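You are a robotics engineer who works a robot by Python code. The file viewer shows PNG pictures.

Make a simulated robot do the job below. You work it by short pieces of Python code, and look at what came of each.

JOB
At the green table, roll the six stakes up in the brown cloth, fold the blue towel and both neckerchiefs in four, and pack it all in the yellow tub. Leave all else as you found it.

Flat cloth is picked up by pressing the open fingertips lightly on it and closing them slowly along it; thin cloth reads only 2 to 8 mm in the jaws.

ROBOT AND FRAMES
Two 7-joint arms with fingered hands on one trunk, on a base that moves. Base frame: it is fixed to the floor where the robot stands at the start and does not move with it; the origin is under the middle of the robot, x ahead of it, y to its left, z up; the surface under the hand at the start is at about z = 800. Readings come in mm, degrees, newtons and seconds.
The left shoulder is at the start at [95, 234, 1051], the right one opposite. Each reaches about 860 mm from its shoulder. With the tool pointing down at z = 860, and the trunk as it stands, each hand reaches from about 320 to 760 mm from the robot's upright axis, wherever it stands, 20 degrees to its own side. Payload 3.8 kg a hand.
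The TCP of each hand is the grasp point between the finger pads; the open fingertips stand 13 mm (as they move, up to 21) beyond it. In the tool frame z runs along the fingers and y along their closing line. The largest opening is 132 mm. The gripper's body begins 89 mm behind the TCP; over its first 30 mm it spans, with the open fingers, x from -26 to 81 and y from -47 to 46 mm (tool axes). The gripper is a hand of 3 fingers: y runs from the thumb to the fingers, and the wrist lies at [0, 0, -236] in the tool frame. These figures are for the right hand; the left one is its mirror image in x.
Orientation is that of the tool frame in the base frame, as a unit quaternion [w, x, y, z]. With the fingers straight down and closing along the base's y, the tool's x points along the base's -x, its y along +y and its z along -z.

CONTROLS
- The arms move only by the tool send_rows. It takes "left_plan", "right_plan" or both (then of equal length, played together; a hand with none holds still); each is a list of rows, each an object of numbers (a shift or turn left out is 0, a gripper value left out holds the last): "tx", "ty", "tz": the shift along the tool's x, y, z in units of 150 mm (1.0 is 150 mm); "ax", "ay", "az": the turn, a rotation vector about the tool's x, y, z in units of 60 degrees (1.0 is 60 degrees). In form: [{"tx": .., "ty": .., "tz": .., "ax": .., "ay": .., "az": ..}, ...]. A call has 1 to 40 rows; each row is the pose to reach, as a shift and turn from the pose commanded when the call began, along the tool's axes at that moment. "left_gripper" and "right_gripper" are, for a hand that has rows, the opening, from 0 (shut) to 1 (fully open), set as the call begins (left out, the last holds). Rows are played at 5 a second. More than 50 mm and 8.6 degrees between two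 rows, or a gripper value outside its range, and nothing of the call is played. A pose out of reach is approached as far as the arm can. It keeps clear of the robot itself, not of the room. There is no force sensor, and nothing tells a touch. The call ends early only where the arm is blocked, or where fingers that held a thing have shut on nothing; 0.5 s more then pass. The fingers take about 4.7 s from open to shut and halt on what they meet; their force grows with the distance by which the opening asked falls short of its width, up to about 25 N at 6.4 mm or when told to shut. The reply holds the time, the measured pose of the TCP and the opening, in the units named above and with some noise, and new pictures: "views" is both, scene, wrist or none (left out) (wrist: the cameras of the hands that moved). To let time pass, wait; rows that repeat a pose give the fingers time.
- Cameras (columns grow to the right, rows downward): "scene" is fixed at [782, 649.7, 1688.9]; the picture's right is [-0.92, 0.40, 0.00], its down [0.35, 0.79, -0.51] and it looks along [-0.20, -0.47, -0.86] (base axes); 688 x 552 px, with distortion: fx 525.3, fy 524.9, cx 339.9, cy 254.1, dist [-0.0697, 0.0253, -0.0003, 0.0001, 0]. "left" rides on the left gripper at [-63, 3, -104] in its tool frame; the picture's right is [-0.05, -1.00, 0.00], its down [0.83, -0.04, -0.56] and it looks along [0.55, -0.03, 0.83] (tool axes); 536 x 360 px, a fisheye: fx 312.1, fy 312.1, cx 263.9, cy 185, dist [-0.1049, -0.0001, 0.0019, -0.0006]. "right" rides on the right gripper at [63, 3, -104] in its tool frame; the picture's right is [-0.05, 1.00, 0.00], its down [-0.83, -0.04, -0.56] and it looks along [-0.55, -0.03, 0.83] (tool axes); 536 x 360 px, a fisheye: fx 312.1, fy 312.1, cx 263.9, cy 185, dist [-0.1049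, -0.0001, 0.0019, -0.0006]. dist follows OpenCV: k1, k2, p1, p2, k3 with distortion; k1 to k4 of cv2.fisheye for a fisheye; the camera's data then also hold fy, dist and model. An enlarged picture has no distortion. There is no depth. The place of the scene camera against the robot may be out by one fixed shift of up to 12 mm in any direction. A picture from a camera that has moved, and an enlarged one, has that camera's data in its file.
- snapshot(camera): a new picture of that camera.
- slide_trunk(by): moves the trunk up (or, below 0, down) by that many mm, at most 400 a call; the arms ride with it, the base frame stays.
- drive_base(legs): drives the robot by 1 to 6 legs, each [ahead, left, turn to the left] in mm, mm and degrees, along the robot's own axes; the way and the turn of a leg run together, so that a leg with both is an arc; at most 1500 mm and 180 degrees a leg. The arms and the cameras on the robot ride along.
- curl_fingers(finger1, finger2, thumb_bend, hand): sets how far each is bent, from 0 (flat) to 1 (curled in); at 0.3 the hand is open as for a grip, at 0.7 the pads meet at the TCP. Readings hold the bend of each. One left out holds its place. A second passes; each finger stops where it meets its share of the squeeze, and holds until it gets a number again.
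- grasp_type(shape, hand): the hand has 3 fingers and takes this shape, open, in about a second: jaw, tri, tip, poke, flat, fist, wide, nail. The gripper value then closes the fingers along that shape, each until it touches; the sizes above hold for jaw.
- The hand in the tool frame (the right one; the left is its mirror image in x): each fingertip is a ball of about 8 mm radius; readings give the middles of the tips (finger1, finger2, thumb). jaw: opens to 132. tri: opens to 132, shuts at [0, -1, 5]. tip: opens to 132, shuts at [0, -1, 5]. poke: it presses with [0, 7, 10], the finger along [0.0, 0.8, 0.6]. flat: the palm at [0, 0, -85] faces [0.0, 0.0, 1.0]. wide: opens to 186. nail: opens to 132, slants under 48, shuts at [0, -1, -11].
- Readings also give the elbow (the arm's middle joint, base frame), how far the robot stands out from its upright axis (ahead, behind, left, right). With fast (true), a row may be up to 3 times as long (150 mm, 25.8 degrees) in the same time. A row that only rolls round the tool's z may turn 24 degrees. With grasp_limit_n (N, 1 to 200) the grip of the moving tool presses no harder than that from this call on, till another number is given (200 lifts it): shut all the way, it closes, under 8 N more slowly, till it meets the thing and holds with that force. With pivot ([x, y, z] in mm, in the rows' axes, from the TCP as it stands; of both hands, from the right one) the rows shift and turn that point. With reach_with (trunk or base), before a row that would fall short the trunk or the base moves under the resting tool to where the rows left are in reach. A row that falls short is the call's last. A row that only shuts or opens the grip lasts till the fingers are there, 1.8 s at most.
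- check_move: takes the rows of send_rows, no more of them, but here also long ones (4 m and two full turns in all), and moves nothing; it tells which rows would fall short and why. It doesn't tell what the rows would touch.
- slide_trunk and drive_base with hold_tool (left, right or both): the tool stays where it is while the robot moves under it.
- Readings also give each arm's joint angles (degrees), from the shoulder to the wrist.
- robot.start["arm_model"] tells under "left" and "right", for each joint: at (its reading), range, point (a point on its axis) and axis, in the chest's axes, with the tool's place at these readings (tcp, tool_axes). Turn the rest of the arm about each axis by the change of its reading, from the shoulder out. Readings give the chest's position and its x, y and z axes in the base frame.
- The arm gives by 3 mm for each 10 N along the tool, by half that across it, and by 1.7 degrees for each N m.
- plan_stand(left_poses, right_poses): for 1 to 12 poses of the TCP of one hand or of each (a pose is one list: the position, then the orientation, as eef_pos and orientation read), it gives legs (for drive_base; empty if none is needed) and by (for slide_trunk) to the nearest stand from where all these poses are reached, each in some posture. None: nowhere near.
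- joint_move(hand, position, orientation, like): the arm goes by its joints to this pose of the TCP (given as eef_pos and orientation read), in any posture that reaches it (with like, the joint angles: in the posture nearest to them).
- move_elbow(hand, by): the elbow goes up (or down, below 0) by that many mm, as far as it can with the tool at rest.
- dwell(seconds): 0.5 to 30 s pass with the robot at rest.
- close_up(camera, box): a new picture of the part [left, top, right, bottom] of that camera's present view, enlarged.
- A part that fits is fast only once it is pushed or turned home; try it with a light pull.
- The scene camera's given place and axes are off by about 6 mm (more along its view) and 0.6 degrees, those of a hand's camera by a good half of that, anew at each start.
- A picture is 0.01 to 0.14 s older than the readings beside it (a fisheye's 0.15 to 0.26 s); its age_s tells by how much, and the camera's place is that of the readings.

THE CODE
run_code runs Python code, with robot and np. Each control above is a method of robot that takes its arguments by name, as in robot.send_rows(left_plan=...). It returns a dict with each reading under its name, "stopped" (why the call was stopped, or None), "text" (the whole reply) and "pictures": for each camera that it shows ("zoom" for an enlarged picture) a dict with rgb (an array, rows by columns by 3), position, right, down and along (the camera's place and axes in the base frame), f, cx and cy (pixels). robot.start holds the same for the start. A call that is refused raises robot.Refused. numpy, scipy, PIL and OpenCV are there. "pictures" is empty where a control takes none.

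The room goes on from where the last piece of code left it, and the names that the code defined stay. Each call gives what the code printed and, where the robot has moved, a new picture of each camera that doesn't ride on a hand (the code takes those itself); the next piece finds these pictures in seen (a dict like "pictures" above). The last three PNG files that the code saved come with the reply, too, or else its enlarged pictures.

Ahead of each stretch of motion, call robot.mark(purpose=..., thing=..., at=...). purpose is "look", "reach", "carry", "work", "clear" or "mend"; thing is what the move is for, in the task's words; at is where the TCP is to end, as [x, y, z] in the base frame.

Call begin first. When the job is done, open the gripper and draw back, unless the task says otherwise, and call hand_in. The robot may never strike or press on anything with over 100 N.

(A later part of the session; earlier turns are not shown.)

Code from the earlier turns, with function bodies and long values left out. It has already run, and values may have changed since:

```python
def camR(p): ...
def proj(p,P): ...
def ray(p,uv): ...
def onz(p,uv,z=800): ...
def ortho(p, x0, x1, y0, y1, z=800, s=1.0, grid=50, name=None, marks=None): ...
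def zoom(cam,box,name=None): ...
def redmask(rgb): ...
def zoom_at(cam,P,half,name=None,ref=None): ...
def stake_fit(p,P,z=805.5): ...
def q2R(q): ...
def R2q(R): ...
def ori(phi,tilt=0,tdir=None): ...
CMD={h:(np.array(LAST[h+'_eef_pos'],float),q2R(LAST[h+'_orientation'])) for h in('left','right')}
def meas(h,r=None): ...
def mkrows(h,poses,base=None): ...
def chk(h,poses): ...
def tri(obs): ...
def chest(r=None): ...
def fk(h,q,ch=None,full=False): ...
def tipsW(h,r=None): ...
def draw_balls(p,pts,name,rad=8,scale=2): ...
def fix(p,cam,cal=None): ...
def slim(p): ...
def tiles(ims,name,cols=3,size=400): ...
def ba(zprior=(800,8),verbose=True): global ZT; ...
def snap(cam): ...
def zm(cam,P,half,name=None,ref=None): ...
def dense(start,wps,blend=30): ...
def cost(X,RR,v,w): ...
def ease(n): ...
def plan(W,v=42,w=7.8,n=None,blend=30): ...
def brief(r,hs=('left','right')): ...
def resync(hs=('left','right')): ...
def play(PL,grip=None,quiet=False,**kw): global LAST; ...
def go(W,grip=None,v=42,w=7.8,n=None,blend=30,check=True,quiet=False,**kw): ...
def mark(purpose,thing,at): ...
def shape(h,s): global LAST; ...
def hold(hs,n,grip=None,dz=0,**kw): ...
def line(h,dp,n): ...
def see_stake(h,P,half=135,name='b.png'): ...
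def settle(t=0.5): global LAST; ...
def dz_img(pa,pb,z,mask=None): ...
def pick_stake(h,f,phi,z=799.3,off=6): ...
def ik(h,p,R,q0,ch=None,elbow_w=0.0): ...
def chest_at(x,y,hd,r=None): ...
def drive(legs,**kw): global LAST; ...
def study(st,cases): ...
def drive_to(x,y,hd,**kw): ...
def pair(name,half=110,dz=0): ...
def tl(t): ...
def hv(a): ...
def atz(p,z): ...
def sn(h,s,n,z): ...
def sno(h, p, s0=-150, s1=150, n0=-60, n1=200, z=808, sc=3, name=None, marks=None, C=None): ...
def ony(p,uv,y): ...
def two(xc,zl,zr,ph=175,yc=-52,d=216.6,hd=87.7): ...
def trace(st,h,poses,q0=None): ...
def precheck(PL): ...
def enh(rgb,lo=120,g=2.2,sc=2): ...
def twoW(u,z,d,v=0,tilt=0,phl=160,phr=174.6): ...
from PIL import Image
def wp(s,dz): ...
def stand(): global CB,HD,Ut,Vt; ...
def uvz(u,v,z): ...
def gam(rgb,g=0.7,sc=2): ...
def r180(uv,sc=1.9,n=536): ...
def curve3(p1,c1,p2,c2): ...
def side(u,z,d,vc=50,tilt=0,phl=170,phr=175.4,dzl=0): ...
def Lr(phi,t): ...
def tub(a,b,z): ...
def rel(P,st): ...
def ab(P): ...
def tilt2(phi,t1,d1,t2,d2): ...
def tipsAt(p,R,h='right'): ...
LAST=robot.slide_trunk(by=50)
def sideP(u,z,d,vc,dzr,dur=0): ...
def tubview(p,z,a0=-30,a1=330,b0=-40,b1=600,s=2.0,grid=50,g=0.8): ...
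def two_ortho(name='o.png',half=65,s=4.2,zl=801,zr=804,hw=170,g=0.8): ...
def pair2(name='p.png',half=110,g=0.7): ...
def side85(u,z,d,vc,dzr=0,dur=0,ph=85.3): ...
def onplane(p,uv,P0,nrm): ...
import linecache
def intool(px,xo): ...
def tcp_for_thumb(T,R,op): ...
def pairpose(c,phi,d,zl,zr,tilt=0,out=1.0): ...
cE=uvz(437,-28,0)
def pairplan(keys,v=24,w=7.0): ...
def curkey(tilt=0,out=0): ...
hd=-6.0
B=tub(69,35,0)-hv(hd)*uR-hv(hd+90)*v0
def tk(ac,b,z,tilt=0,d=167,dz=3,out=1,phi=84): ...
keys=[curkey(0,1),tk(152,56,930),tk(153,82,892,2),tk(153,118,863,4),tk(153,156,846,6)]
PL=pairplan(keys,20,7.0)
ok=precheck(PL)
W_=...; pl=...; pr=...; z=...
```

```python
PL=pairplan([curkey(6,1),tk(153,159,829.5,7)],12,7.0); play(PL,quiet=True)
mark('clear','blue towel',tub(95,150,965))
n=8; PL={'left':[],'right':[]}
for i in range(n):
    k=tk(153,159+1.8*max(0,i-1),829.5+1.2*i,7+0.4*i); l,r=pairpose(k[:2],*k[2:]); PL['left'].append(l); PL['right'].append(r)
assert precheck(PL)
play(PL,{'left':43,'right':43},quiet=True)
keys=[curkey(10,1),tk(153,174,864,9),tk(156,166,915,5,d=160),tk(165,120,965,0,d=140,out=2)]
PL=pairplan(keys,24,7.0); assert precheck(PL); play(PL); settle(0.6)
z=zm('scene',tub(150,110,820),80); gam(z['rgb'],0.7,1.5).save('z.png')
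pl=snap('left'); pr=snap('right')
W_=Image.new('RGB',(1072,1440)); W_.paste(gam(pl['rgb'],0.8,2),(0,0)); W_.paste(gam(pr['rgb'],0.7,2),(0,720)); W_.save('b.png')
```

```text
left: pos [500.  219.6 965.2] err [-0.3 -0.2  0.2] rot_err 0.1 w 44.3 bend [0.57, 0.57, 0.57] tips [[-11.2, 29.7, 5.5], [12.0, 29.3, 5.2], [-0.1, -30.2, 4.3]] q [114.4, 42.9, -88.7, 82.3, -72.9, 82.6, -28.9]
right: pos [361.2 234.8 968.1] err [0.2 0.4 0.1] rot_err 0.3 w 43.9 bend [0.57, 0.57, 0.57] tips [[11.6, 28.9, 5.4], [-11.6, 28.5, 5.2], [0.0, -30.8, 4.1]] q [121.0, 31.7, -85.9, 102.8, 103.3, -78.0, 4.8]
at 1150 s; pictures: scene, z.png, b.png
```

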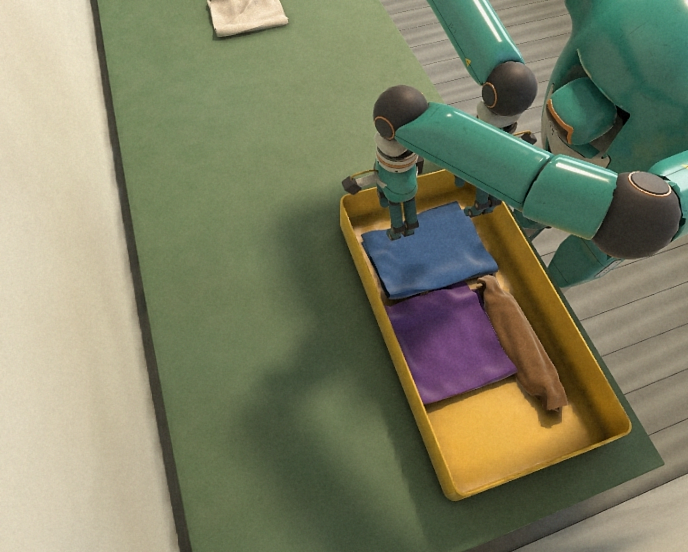

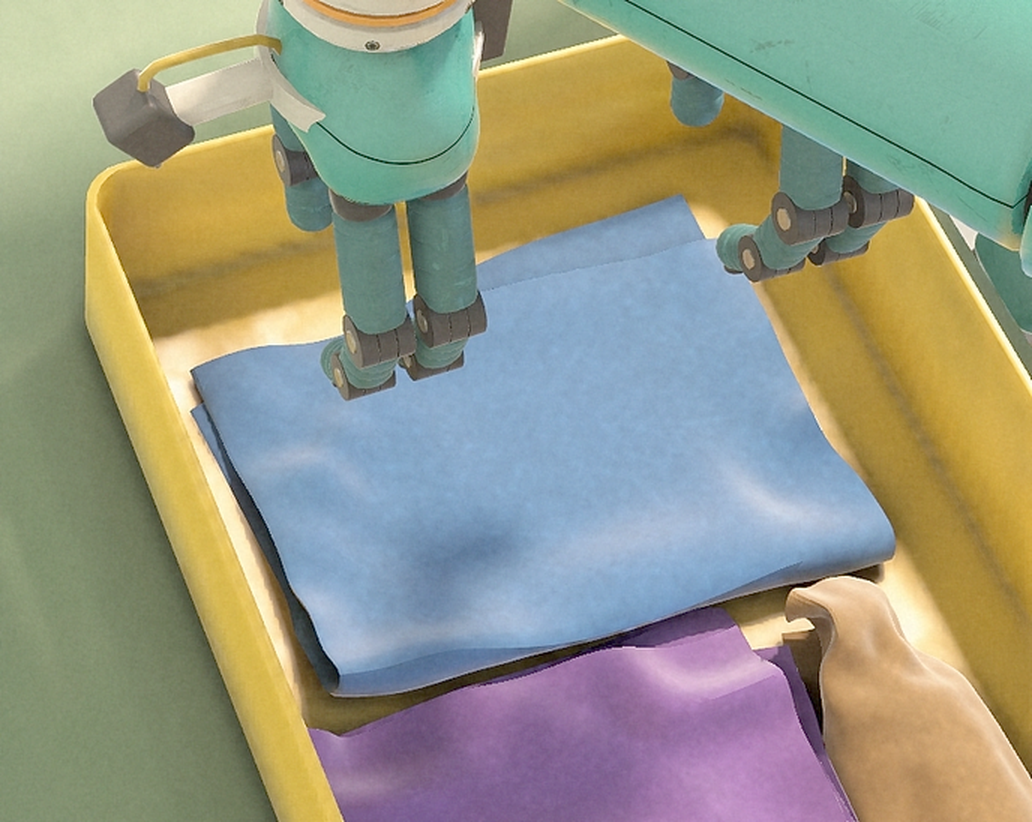

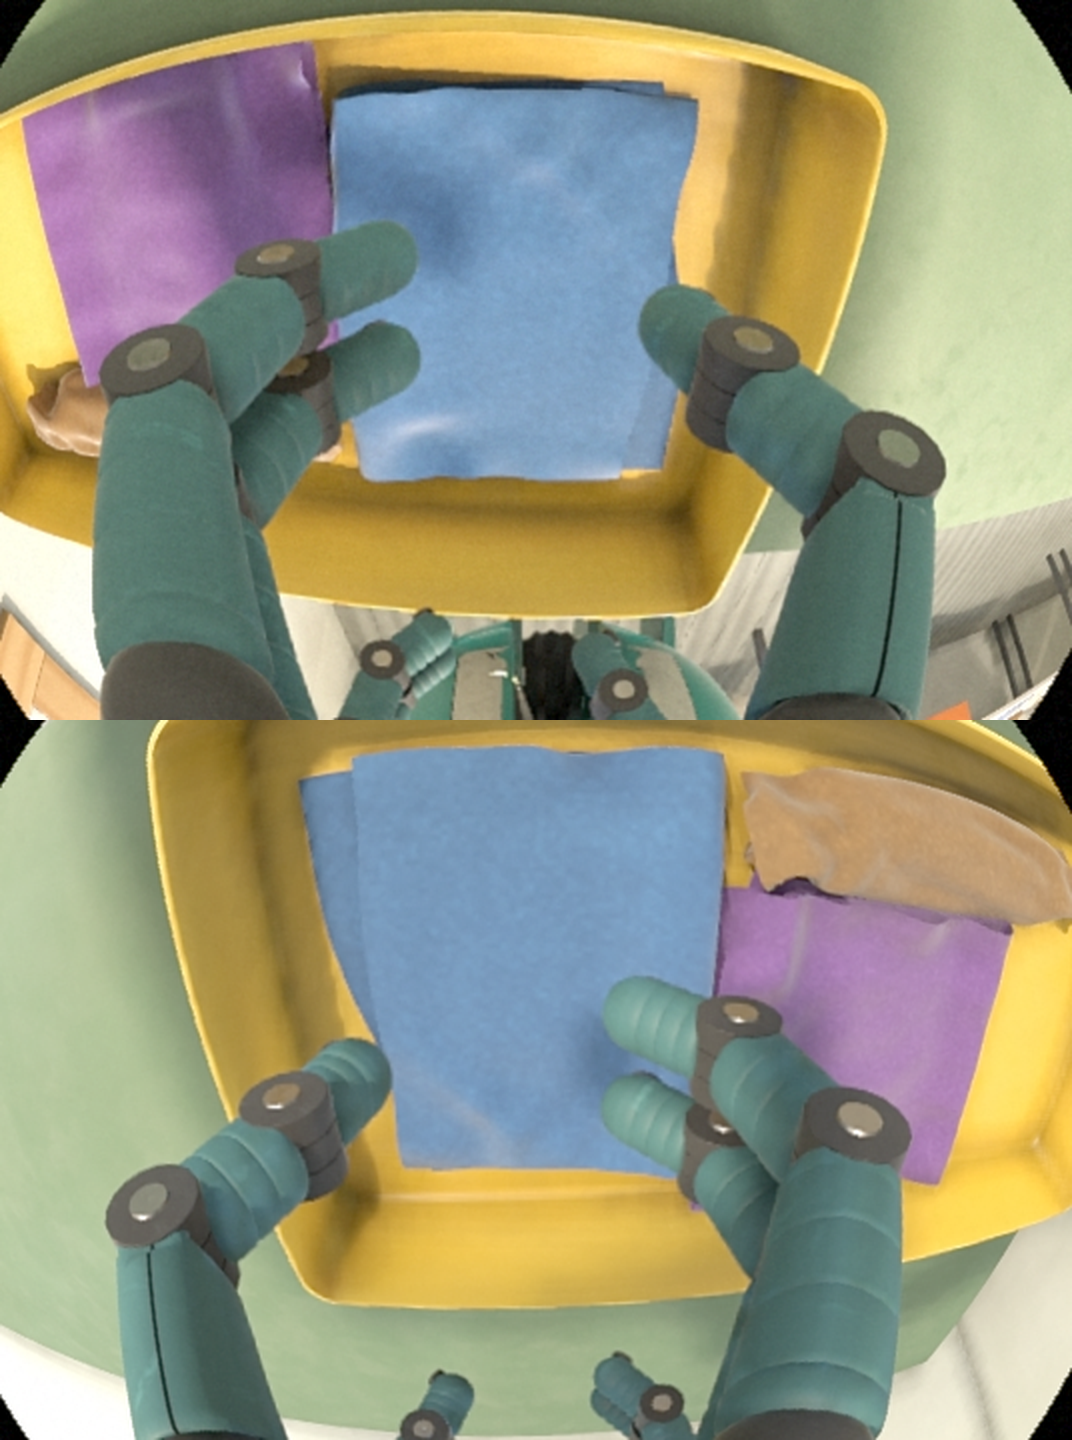

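```python
zw=zm('scene',np.array([505,-635,812.]),50); Image.fromarray(np.array(enh(zw['rgb']))).resize((1376,1096),Image.LANCZOS).save('b.png'); ZW=zw
ortho(dict(zw,rgb=np.array(gam(zw['rgb'],1.8,1))),360,640,-800,-500,810,3.2,20,'o.png')
print([ab(x) for x in onz(pr,[np.array([300,780-720])/2,np.array([352,757-720])/2,np.array([722,756-720])/2],812)],[ab(x) for x in onz(pl,[np.array([697,100])/2,np.array([335,98])/2],812)])
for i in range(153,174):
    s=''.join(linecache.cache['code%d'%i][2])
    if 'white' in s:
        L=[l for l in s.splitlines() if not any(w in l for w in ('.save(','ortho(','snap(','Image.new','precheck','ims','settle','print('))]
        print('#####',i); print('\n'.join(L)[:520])
```

```text
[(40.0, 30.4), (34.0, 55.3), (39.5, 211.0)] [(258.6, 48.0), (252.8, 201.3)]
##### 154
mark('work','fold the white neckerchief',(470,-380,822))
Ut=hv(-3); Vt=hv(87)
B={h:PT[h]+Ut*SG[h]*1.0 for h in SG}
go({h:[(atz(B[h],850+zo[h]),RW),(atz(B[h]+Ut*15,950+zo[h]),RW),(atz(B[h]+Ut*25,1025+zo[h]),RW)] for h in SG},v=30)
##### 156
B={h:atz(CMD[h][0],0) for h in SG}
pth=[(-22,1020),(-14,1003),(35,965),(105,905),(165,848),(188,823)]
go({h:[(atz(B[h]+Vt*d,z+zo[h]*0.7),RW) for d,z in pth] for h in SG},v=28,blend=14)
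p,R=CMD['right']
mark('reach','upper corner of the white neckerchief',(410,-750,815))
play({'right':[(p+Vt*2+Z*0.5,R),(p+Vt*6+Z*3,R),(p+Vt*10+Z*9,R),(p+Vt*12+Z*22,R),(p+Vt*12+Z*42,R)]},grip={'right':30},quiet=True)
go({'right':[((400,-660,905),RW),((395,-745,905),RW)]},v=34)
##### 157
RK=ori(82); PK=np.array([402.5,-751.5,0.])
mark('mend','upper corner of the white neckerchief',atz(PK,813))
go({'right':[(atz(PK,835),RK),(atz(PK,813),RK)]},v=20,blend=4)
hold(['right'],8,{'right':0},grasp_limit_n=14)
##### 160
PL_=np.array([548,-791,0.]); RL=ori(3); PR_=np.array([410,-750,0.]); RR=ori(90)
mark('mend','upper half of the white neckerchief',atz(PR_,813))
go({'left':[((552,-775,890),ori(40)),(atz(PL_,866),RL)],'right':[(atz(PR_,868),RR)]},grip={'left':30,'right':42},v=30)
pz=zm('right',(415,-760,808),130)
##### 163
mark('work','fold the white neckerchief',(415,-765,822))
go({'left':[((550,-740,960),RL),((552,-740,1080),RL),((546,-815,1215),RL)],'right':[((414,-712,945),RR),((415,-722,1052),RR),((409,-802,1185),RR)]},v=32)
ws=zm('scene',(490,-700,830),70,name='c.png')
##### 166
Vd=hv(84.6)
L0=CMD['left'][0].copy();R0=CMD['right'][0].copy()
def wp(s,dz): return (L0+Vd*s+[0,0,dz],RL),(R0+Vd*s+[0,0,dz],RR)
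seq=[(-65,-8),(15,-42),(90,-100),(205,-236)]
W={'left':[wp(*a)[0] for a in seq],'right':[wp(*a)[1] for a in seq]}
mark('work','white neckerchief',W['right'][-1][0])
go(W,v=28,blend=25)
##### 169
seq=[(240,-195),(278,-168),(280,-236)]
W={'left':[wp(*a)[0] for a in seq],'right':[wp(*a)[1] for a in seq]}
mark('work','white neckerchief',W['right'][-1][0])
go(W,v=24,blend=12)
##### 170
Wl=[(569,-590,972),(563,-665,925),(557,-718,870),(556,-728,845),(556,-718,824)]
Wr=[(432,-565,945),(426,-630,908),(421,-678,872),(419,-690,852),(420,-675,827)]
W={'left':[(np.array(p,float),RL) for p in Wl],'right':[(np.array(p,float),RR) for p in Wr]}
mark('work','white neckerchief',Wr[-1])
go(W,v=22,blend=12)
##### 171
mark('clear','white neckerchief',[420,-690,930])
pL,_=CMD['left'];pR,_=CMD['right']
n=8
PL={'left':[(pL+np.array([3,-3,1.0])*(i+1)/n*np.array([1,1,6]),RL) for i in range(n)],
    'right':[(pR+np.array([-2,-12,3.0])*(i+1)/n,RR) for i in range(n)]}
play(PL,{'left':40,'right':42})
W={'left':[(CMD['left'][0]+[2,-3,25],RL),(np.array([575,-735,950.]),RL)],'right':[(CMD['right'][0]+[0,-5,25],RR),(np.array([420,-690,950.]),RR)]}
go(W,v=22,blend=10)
at 1150 s; pictures: b.png, o.png
```

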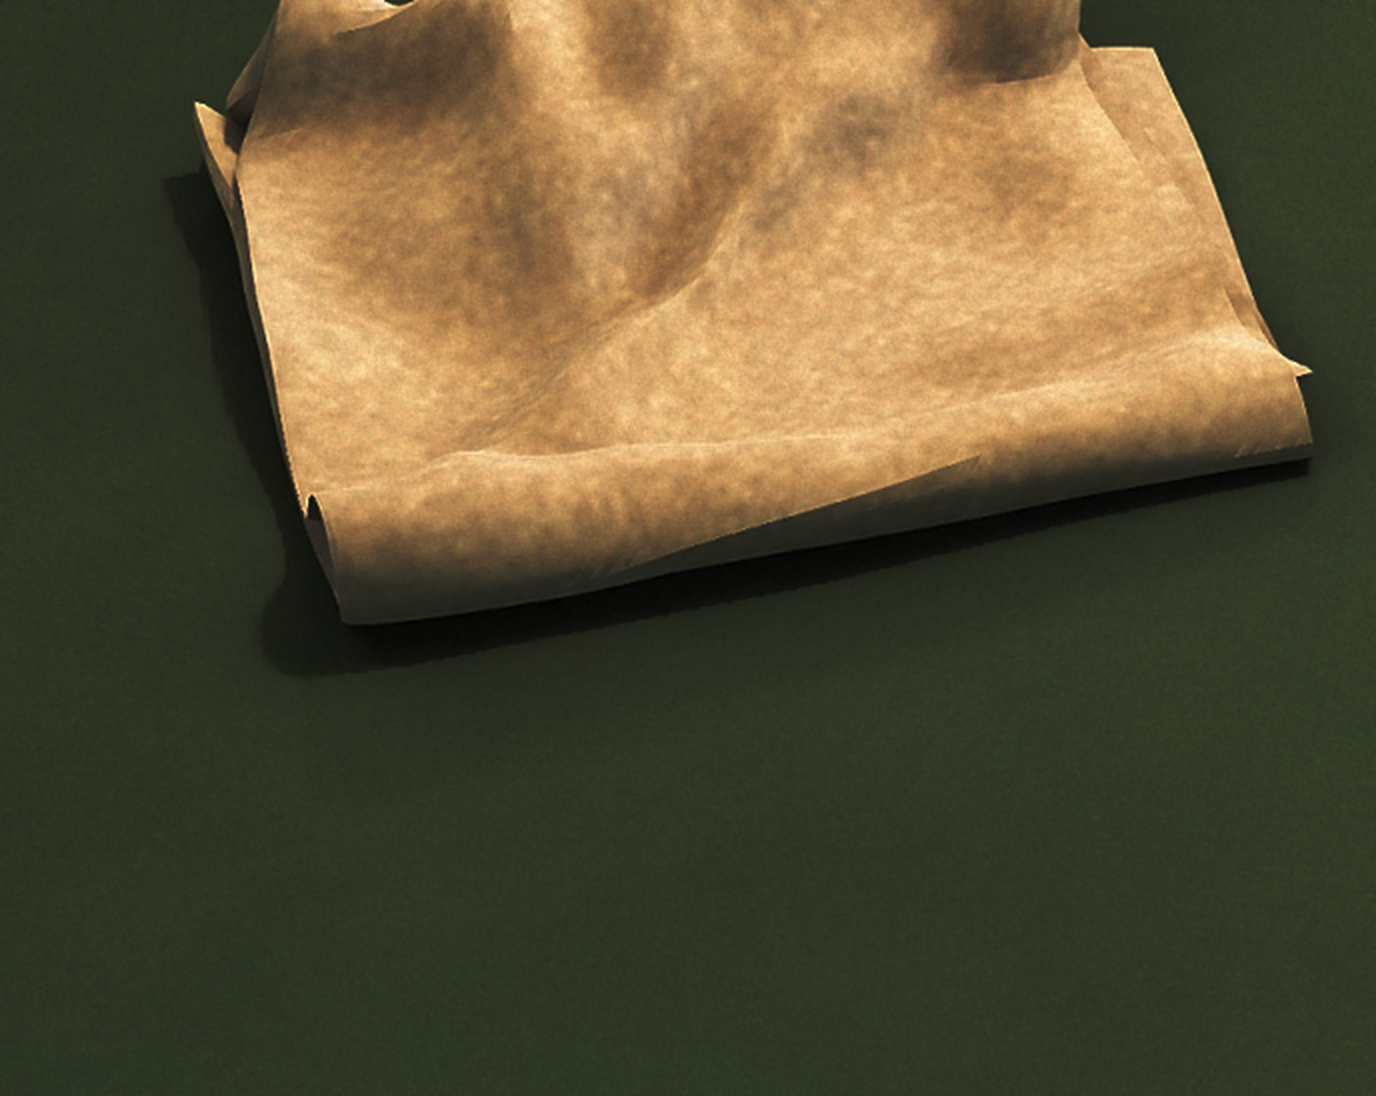

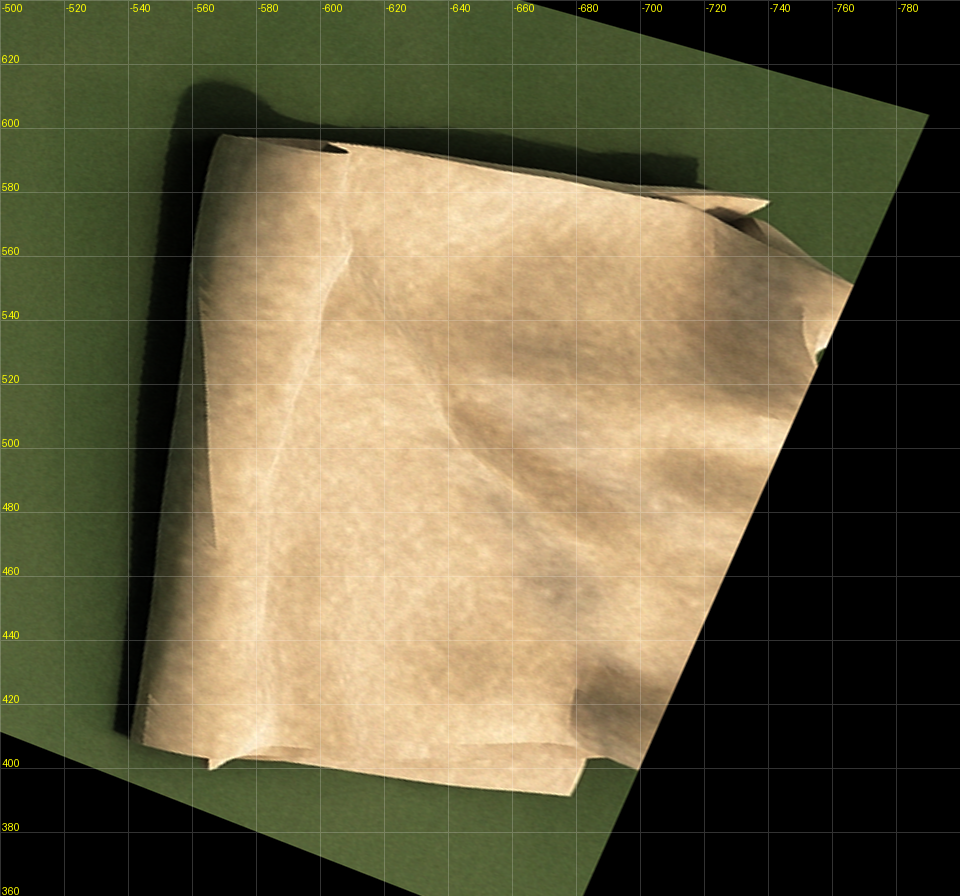

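```python
mark('reach','white neckerchief',[437,-565,825])
drive_to(45,-560,-4.5); stand(); print(CMD['left'][0],CMD['right'][0])
kW=(501,-578,85.5,130,900,903,0,2)
PL=pairplan([curkey(0,2),kW],26,7.0); assert precheck(PL); play(PL,{'left':66,'right':66}); settle(0.6)
pl=snap('left'); pr=snap('right')
W_=Image.new('RGB',(1072,1440)); W_.paste(Image.fromarray(np.array(enh(pl['rgb']))),(0,0)); W_.paste(Image.fromarray(np.array(enh(pr['rgb']))),(0,720)); W_.save('b.png')
WR1=zm('right',np.array([405,-565,815.]),60); gam(WR1['rgb'],2.0,1.6).save('r.png')
WR2=zm('right',np.array([405,-700,810.]),60); gam(WR2['rgb'],2.0,1.6).save('r2.png')
```

```text
base [45.4, -555.7, -4.7] None 1157.1
left: pos [ 572.5 -539.7  965.3] err [0. 0. 0.] rot_err 0.0 w 44.3 bend [0.57, 0.57, 0.57] tips [[-11.2, 29.7, 5.5], [12.0, 29.3, 5.2], [-0.1, -30.2, 4.3]] q [114.4, 42.8, -88.7, 82.3, -72.9, 82.6, -28.8]
right: pos [ 432.9 -527.6  968.3] err [0. 0. 0.] rot_err 0.0 w 43.9 bend [0.57, 0.57, 0.57] tips [[11.6, 28.9, 5.4], [-11.6, 28.5, 5.2], [0.0, -30.8, 4.1]] q [121.0, 31.6, -85.9, 102.8, 103.3, -78.0, 4.9]
[ 572.5 -539.7  965.3] [ 432.9 -527.6  968.3]
left: pos [ 565.2 -583.5  899.6] err [-0.6 -0.4 -0.4] rot_err 0.2 w 64.6 bend [0.5, 0.5, 0.5] tips [[-11.9, 40.3, 5.0], [12.1, 40.1, 4.5], [-0.6, -41.9, 5.0]] q [110.0, 34.1, -90.6, 77.9, -76.9, 77.5, -25.3]
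right: pos [ 437.  -573.4  902.8] err [ 0.8 -0.5 -0.2] rot_err 0.3 w 65.2 bend [0.5, 0.5, 0.5] tips [[12.5, 41.4, 4.6], [-11.6, 40.7, 4.9], [0.0, -42.2, 4.1]] q [113.7, 36.4, -90.8, 108.8, 94.7, -73.0, 5.2]
at 1159 s; pictures: scene, b.png, r.png, r2.png
```

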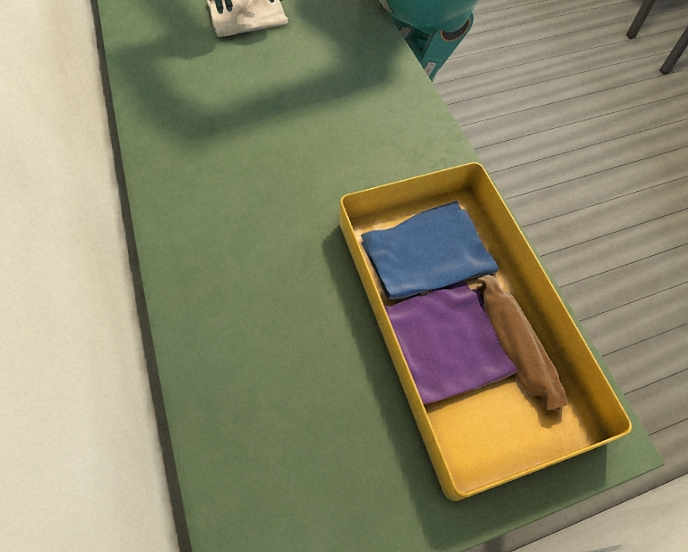

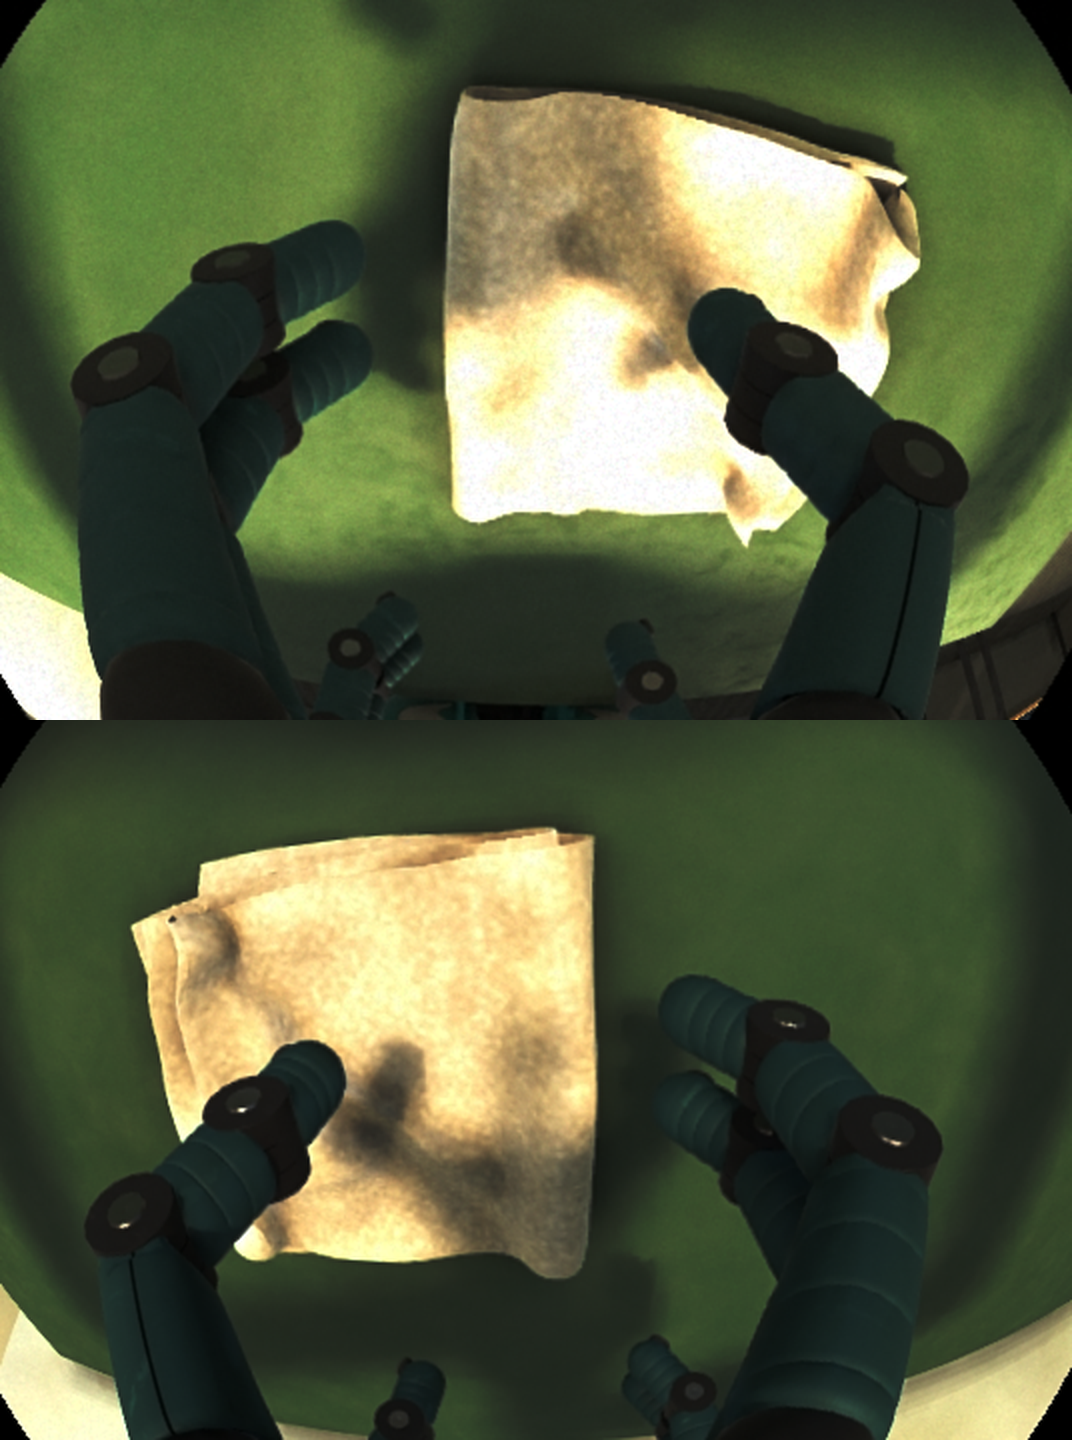

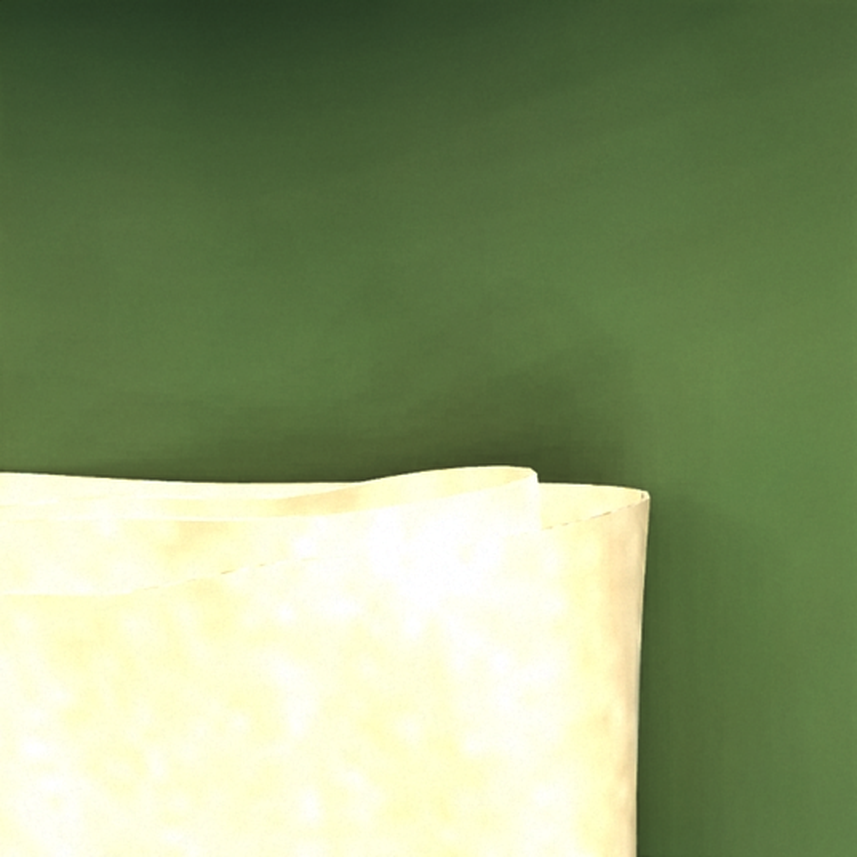

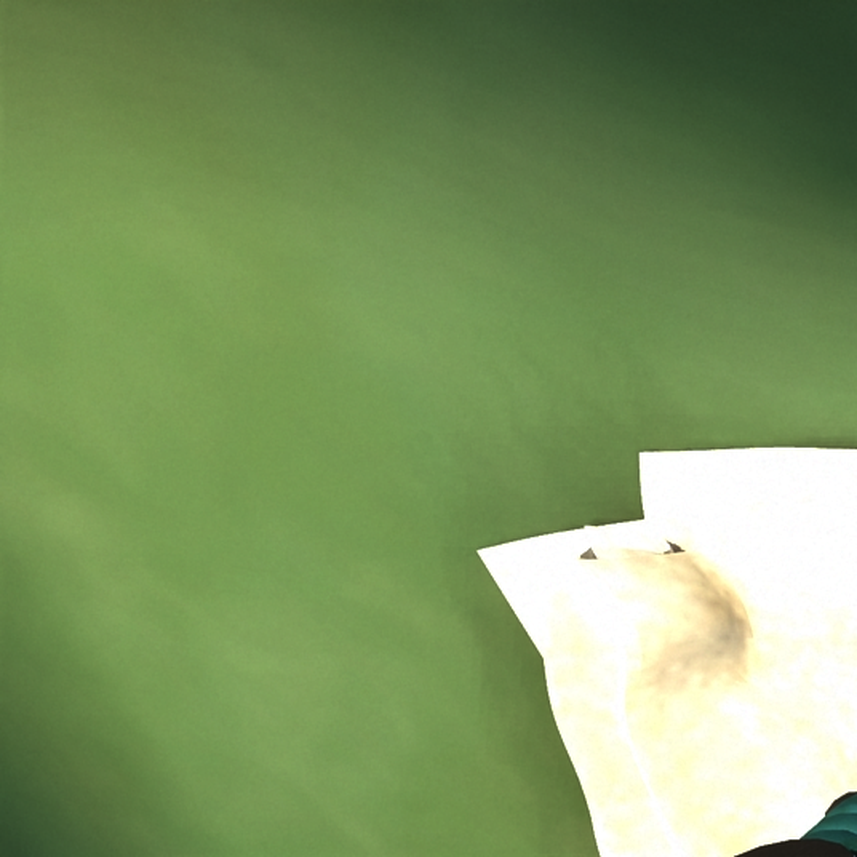

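```python
def en2(rgb,g=2.5,sc=1.6): return gam(rgb,g,sc)
WR2=zm('right',np.array([428,-690,812.]),45); en2(WR2['rgb']).save('r2.png')
WR1=zm('right',np.array([440,-590,815.]),70); en2(WR1['rgb']).save('r.png')
WL2=zm('left',np.array([558,-690,815.]),45); en2(WL2['rgb']).save('l.png')
print(WR2['rgb'].max(),(WR2['rgb']>250).mean(),(WR1['rgb']>250).mean(),(WL2['rgb']>250).mean())
```

```text
255 0.2566609582683597 0.4559954425633029 0.19374907180515333
at 1159 s; pictures: r2.png, r.png, l.png
```

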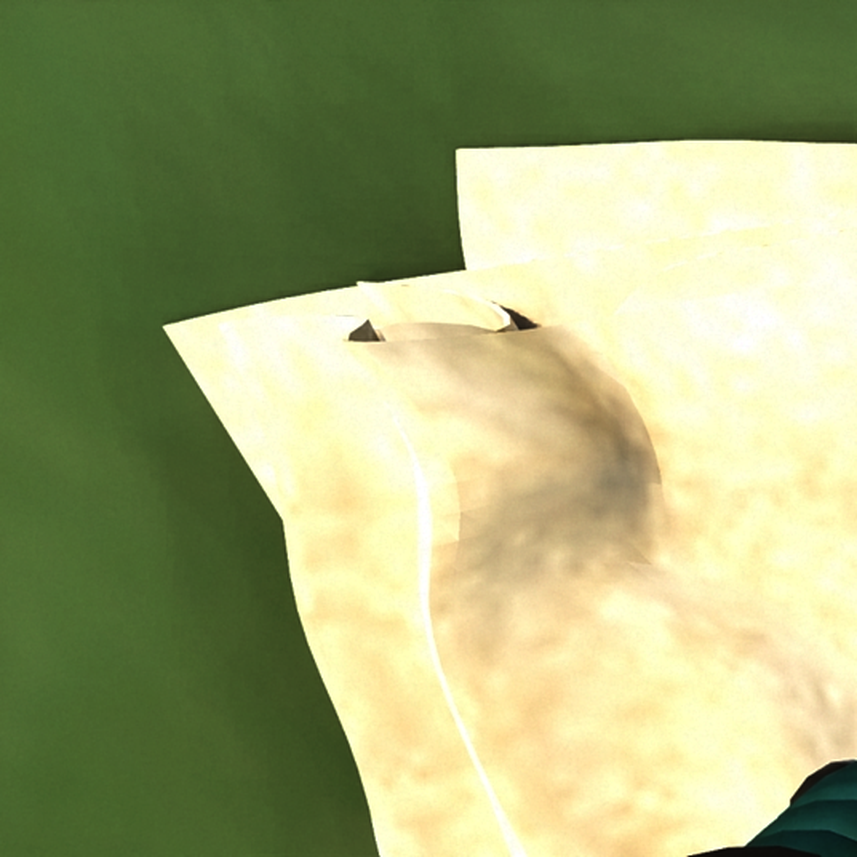

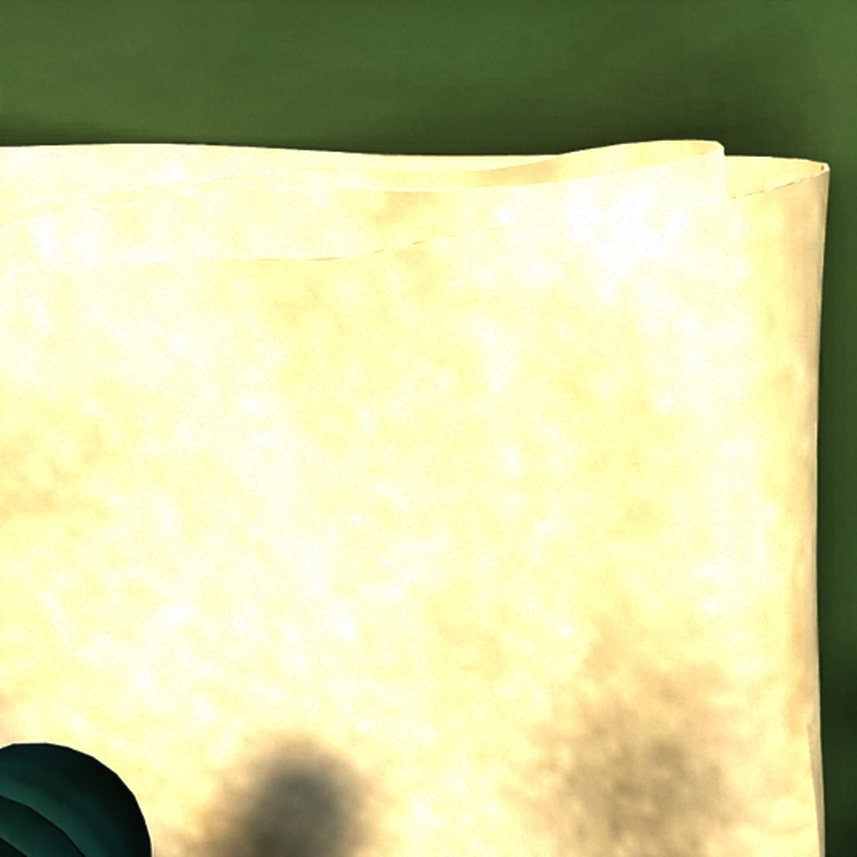

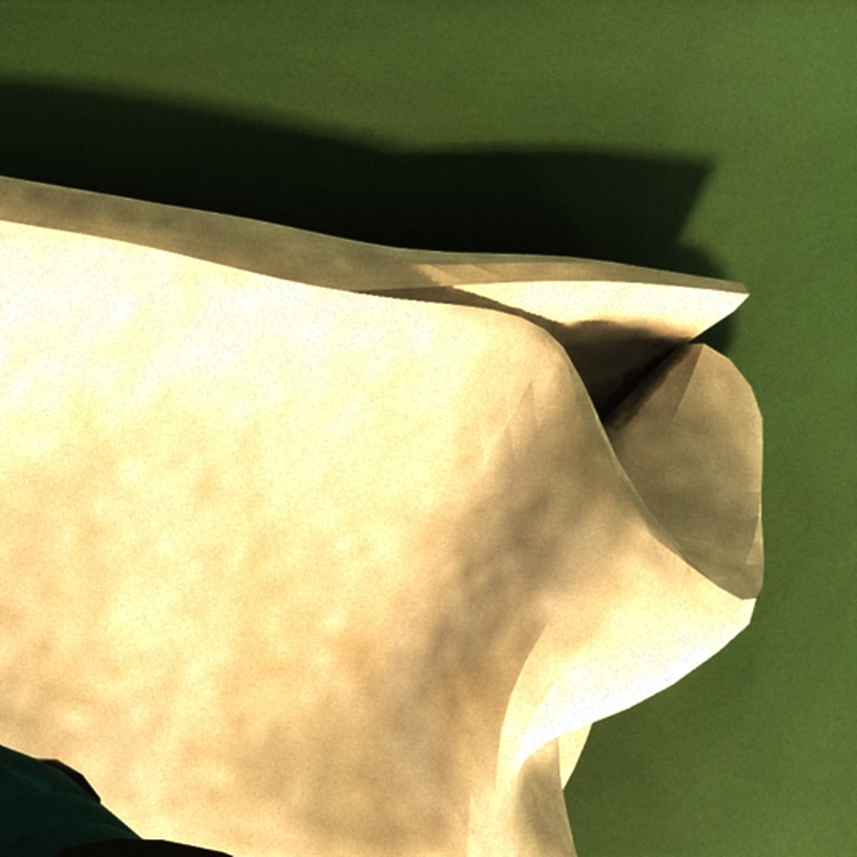

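```python
f=lambda X:np.round(X).astype(int).tolist()
print('L1',f(onz(WR2,np.array([456,150])/1.6,805)[0]),'L2',f(onz(WR2,np.array([163,326])/1.6,806)[0]),'L2 edge',f(onz(WR2,np.array([[283,520],[380,850]])/1.6,807)))
print('noses',f(onz(WR1,np.array([829,166])/1.6,815)[0]),f(onz(WR1,np.array([724,147])/1.6,815)[0]))
print('spike',tri([(pl,[np.array([748,546])/2]),(WR2,[np.array([358,283])/1.6])]))
print('cone top',tri([(WL2,[np.array([752,605])/1.6]),(pr,[np.array([262,1259-720])/2])]))
print('F1 bottom corner',tri([(WL2,[np.array([748,293])/1.6]),(ZW,[np.array([196,102])/2])]))
print('ridge top far',tri([(pl,[np.array([500,100])/2]),(pr,[np.array([560,1277-720])/2])]))
WL3=zm('left',np.array([420,-700,820.]),30); en2(WL3['rgb'],3).save('l.png')
WR3=zm('right',np.array([415,-698,818.]),24); en2(WR3['rgb'],3).save('r.png')
WL4=zm('left',np.array([510,-705,818.]),70); en2(WL4['rgb'],3).save('l2.png')
```

```text
L1 [392, -683, 805] L2 [405, -727, 806] L2 edge [[430, -726, 807], [479, -740, 807]]
noses [409, -543, 815] [406, -555, 815]
spike (array([ 399.3, -685.2,  830.6]), [1.3993879592431346, 1.399387959243166])
cone top (array([ 559.5, -709.5,  846. ]), [3.89515627073858, 3.8951562707384038])
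F1 bottom corner (array([ 580.4, -718.6,  823.4]), [0.4566678185700513, 0.4566678185700589])
ridge top far (array([ 597.3, -575.6,  829.6]), [1.903483695529071, 1.9034836955290517])
at 1159 s; pictures: l.png, r.png, l2.png
```

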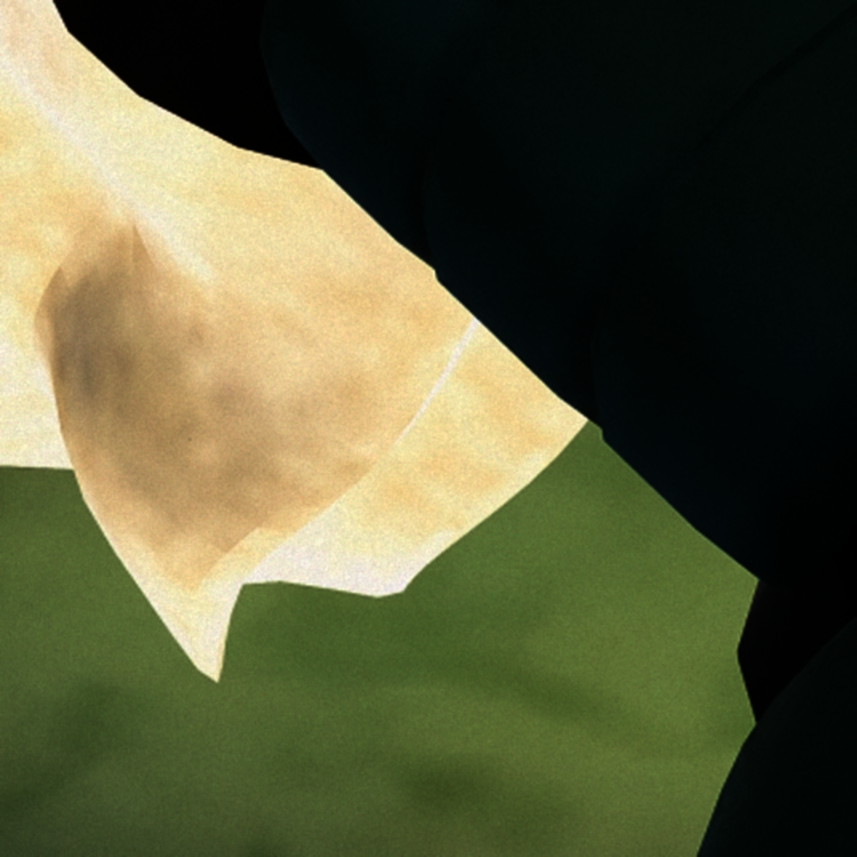

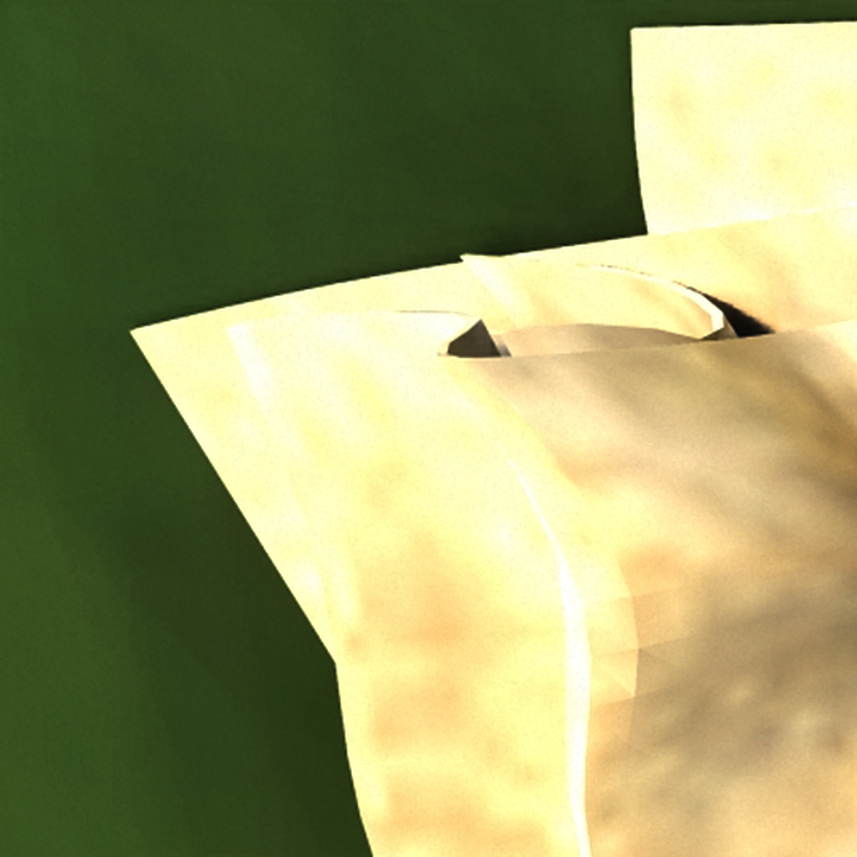

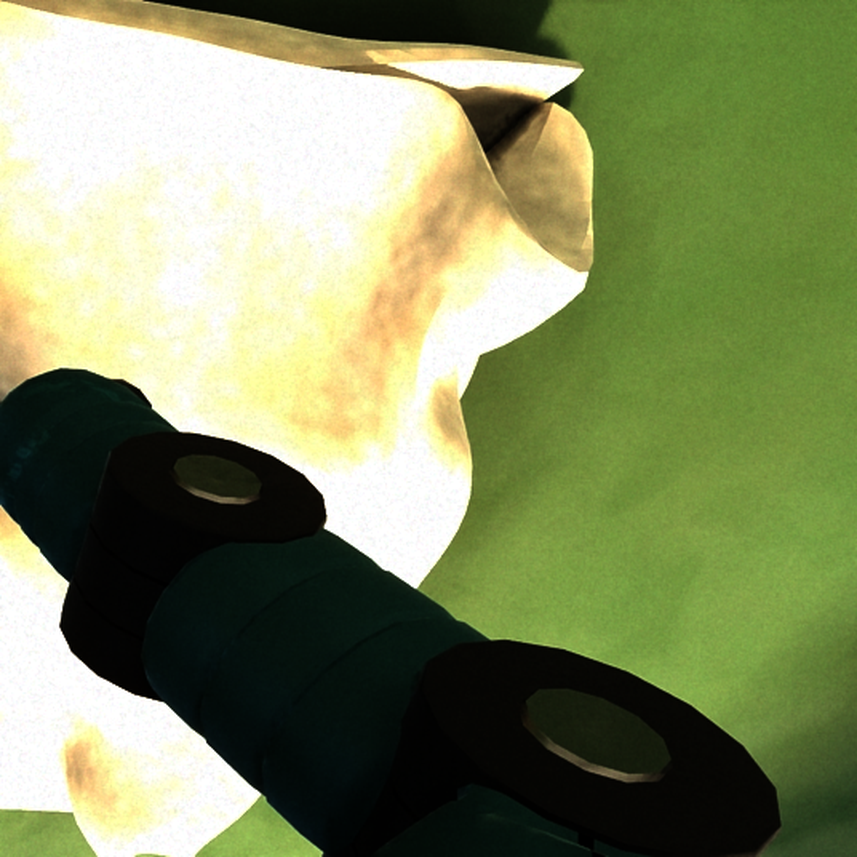

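```python
mark('mend','white neckerchief',[420,-686,824])
W={'left':[(np.array([560,-702,885.]),ori(85.5,2,175.5))],'right':[(np.array([420,-686,868.]),ori(86,1,-4))]}
go(W,grip={'left':50,'right':36},v=30)
settle(0.6)
pl=snap('left'); pr=snap('right')
W_=Image.new('RGB',(1072,1440)); W_.paste(Image.fromarray(np.array(enh(pl['rgb']))),(0,0)); W_.paste(Image.fromarray(np.array(enh(pr['rgb']))),(0,720)); W_.save('b.png')
WR4=zm('right',np.array([420,-688,818.]),62); en2(WR4['rgb'],2.5).save('r.png')
WL5=zm('left',np.array([556,-705,828.]),75); en2(WL5['rgb'],2.0).save('l.png')
```

```text
left: pos [ 559.7 -702.6  885.3] err [-0.3 -0.6  0.3] rot_err 0.2 w 50.2 bend [0.55, 0.55, 0.55] tips [[-12.0, 33.3, 5.3], [11.5, 32.6, 5.1], [0.0, -34.4, 4.2]] q [111.2, 11.2, -89.4, 51.5, -75.8, 80.0, -28.3]
right: pos [ 420.1 -686.   867.4] err [ 0.1  0.  -0.6] rot_err 0.4 w 35.6 bend [0.59, 0.59, 0.59] tips [[12.4, 26.4, 4.4], [-11.6, 26.7, 5.7], [0.4, -27.3, 4.3]] q [107.4, 54.7, -96.2, 122.2, 87.7, -68.1, -0.5]
at 1161 s; pictures: scene, b.png, r.png, l.png
```

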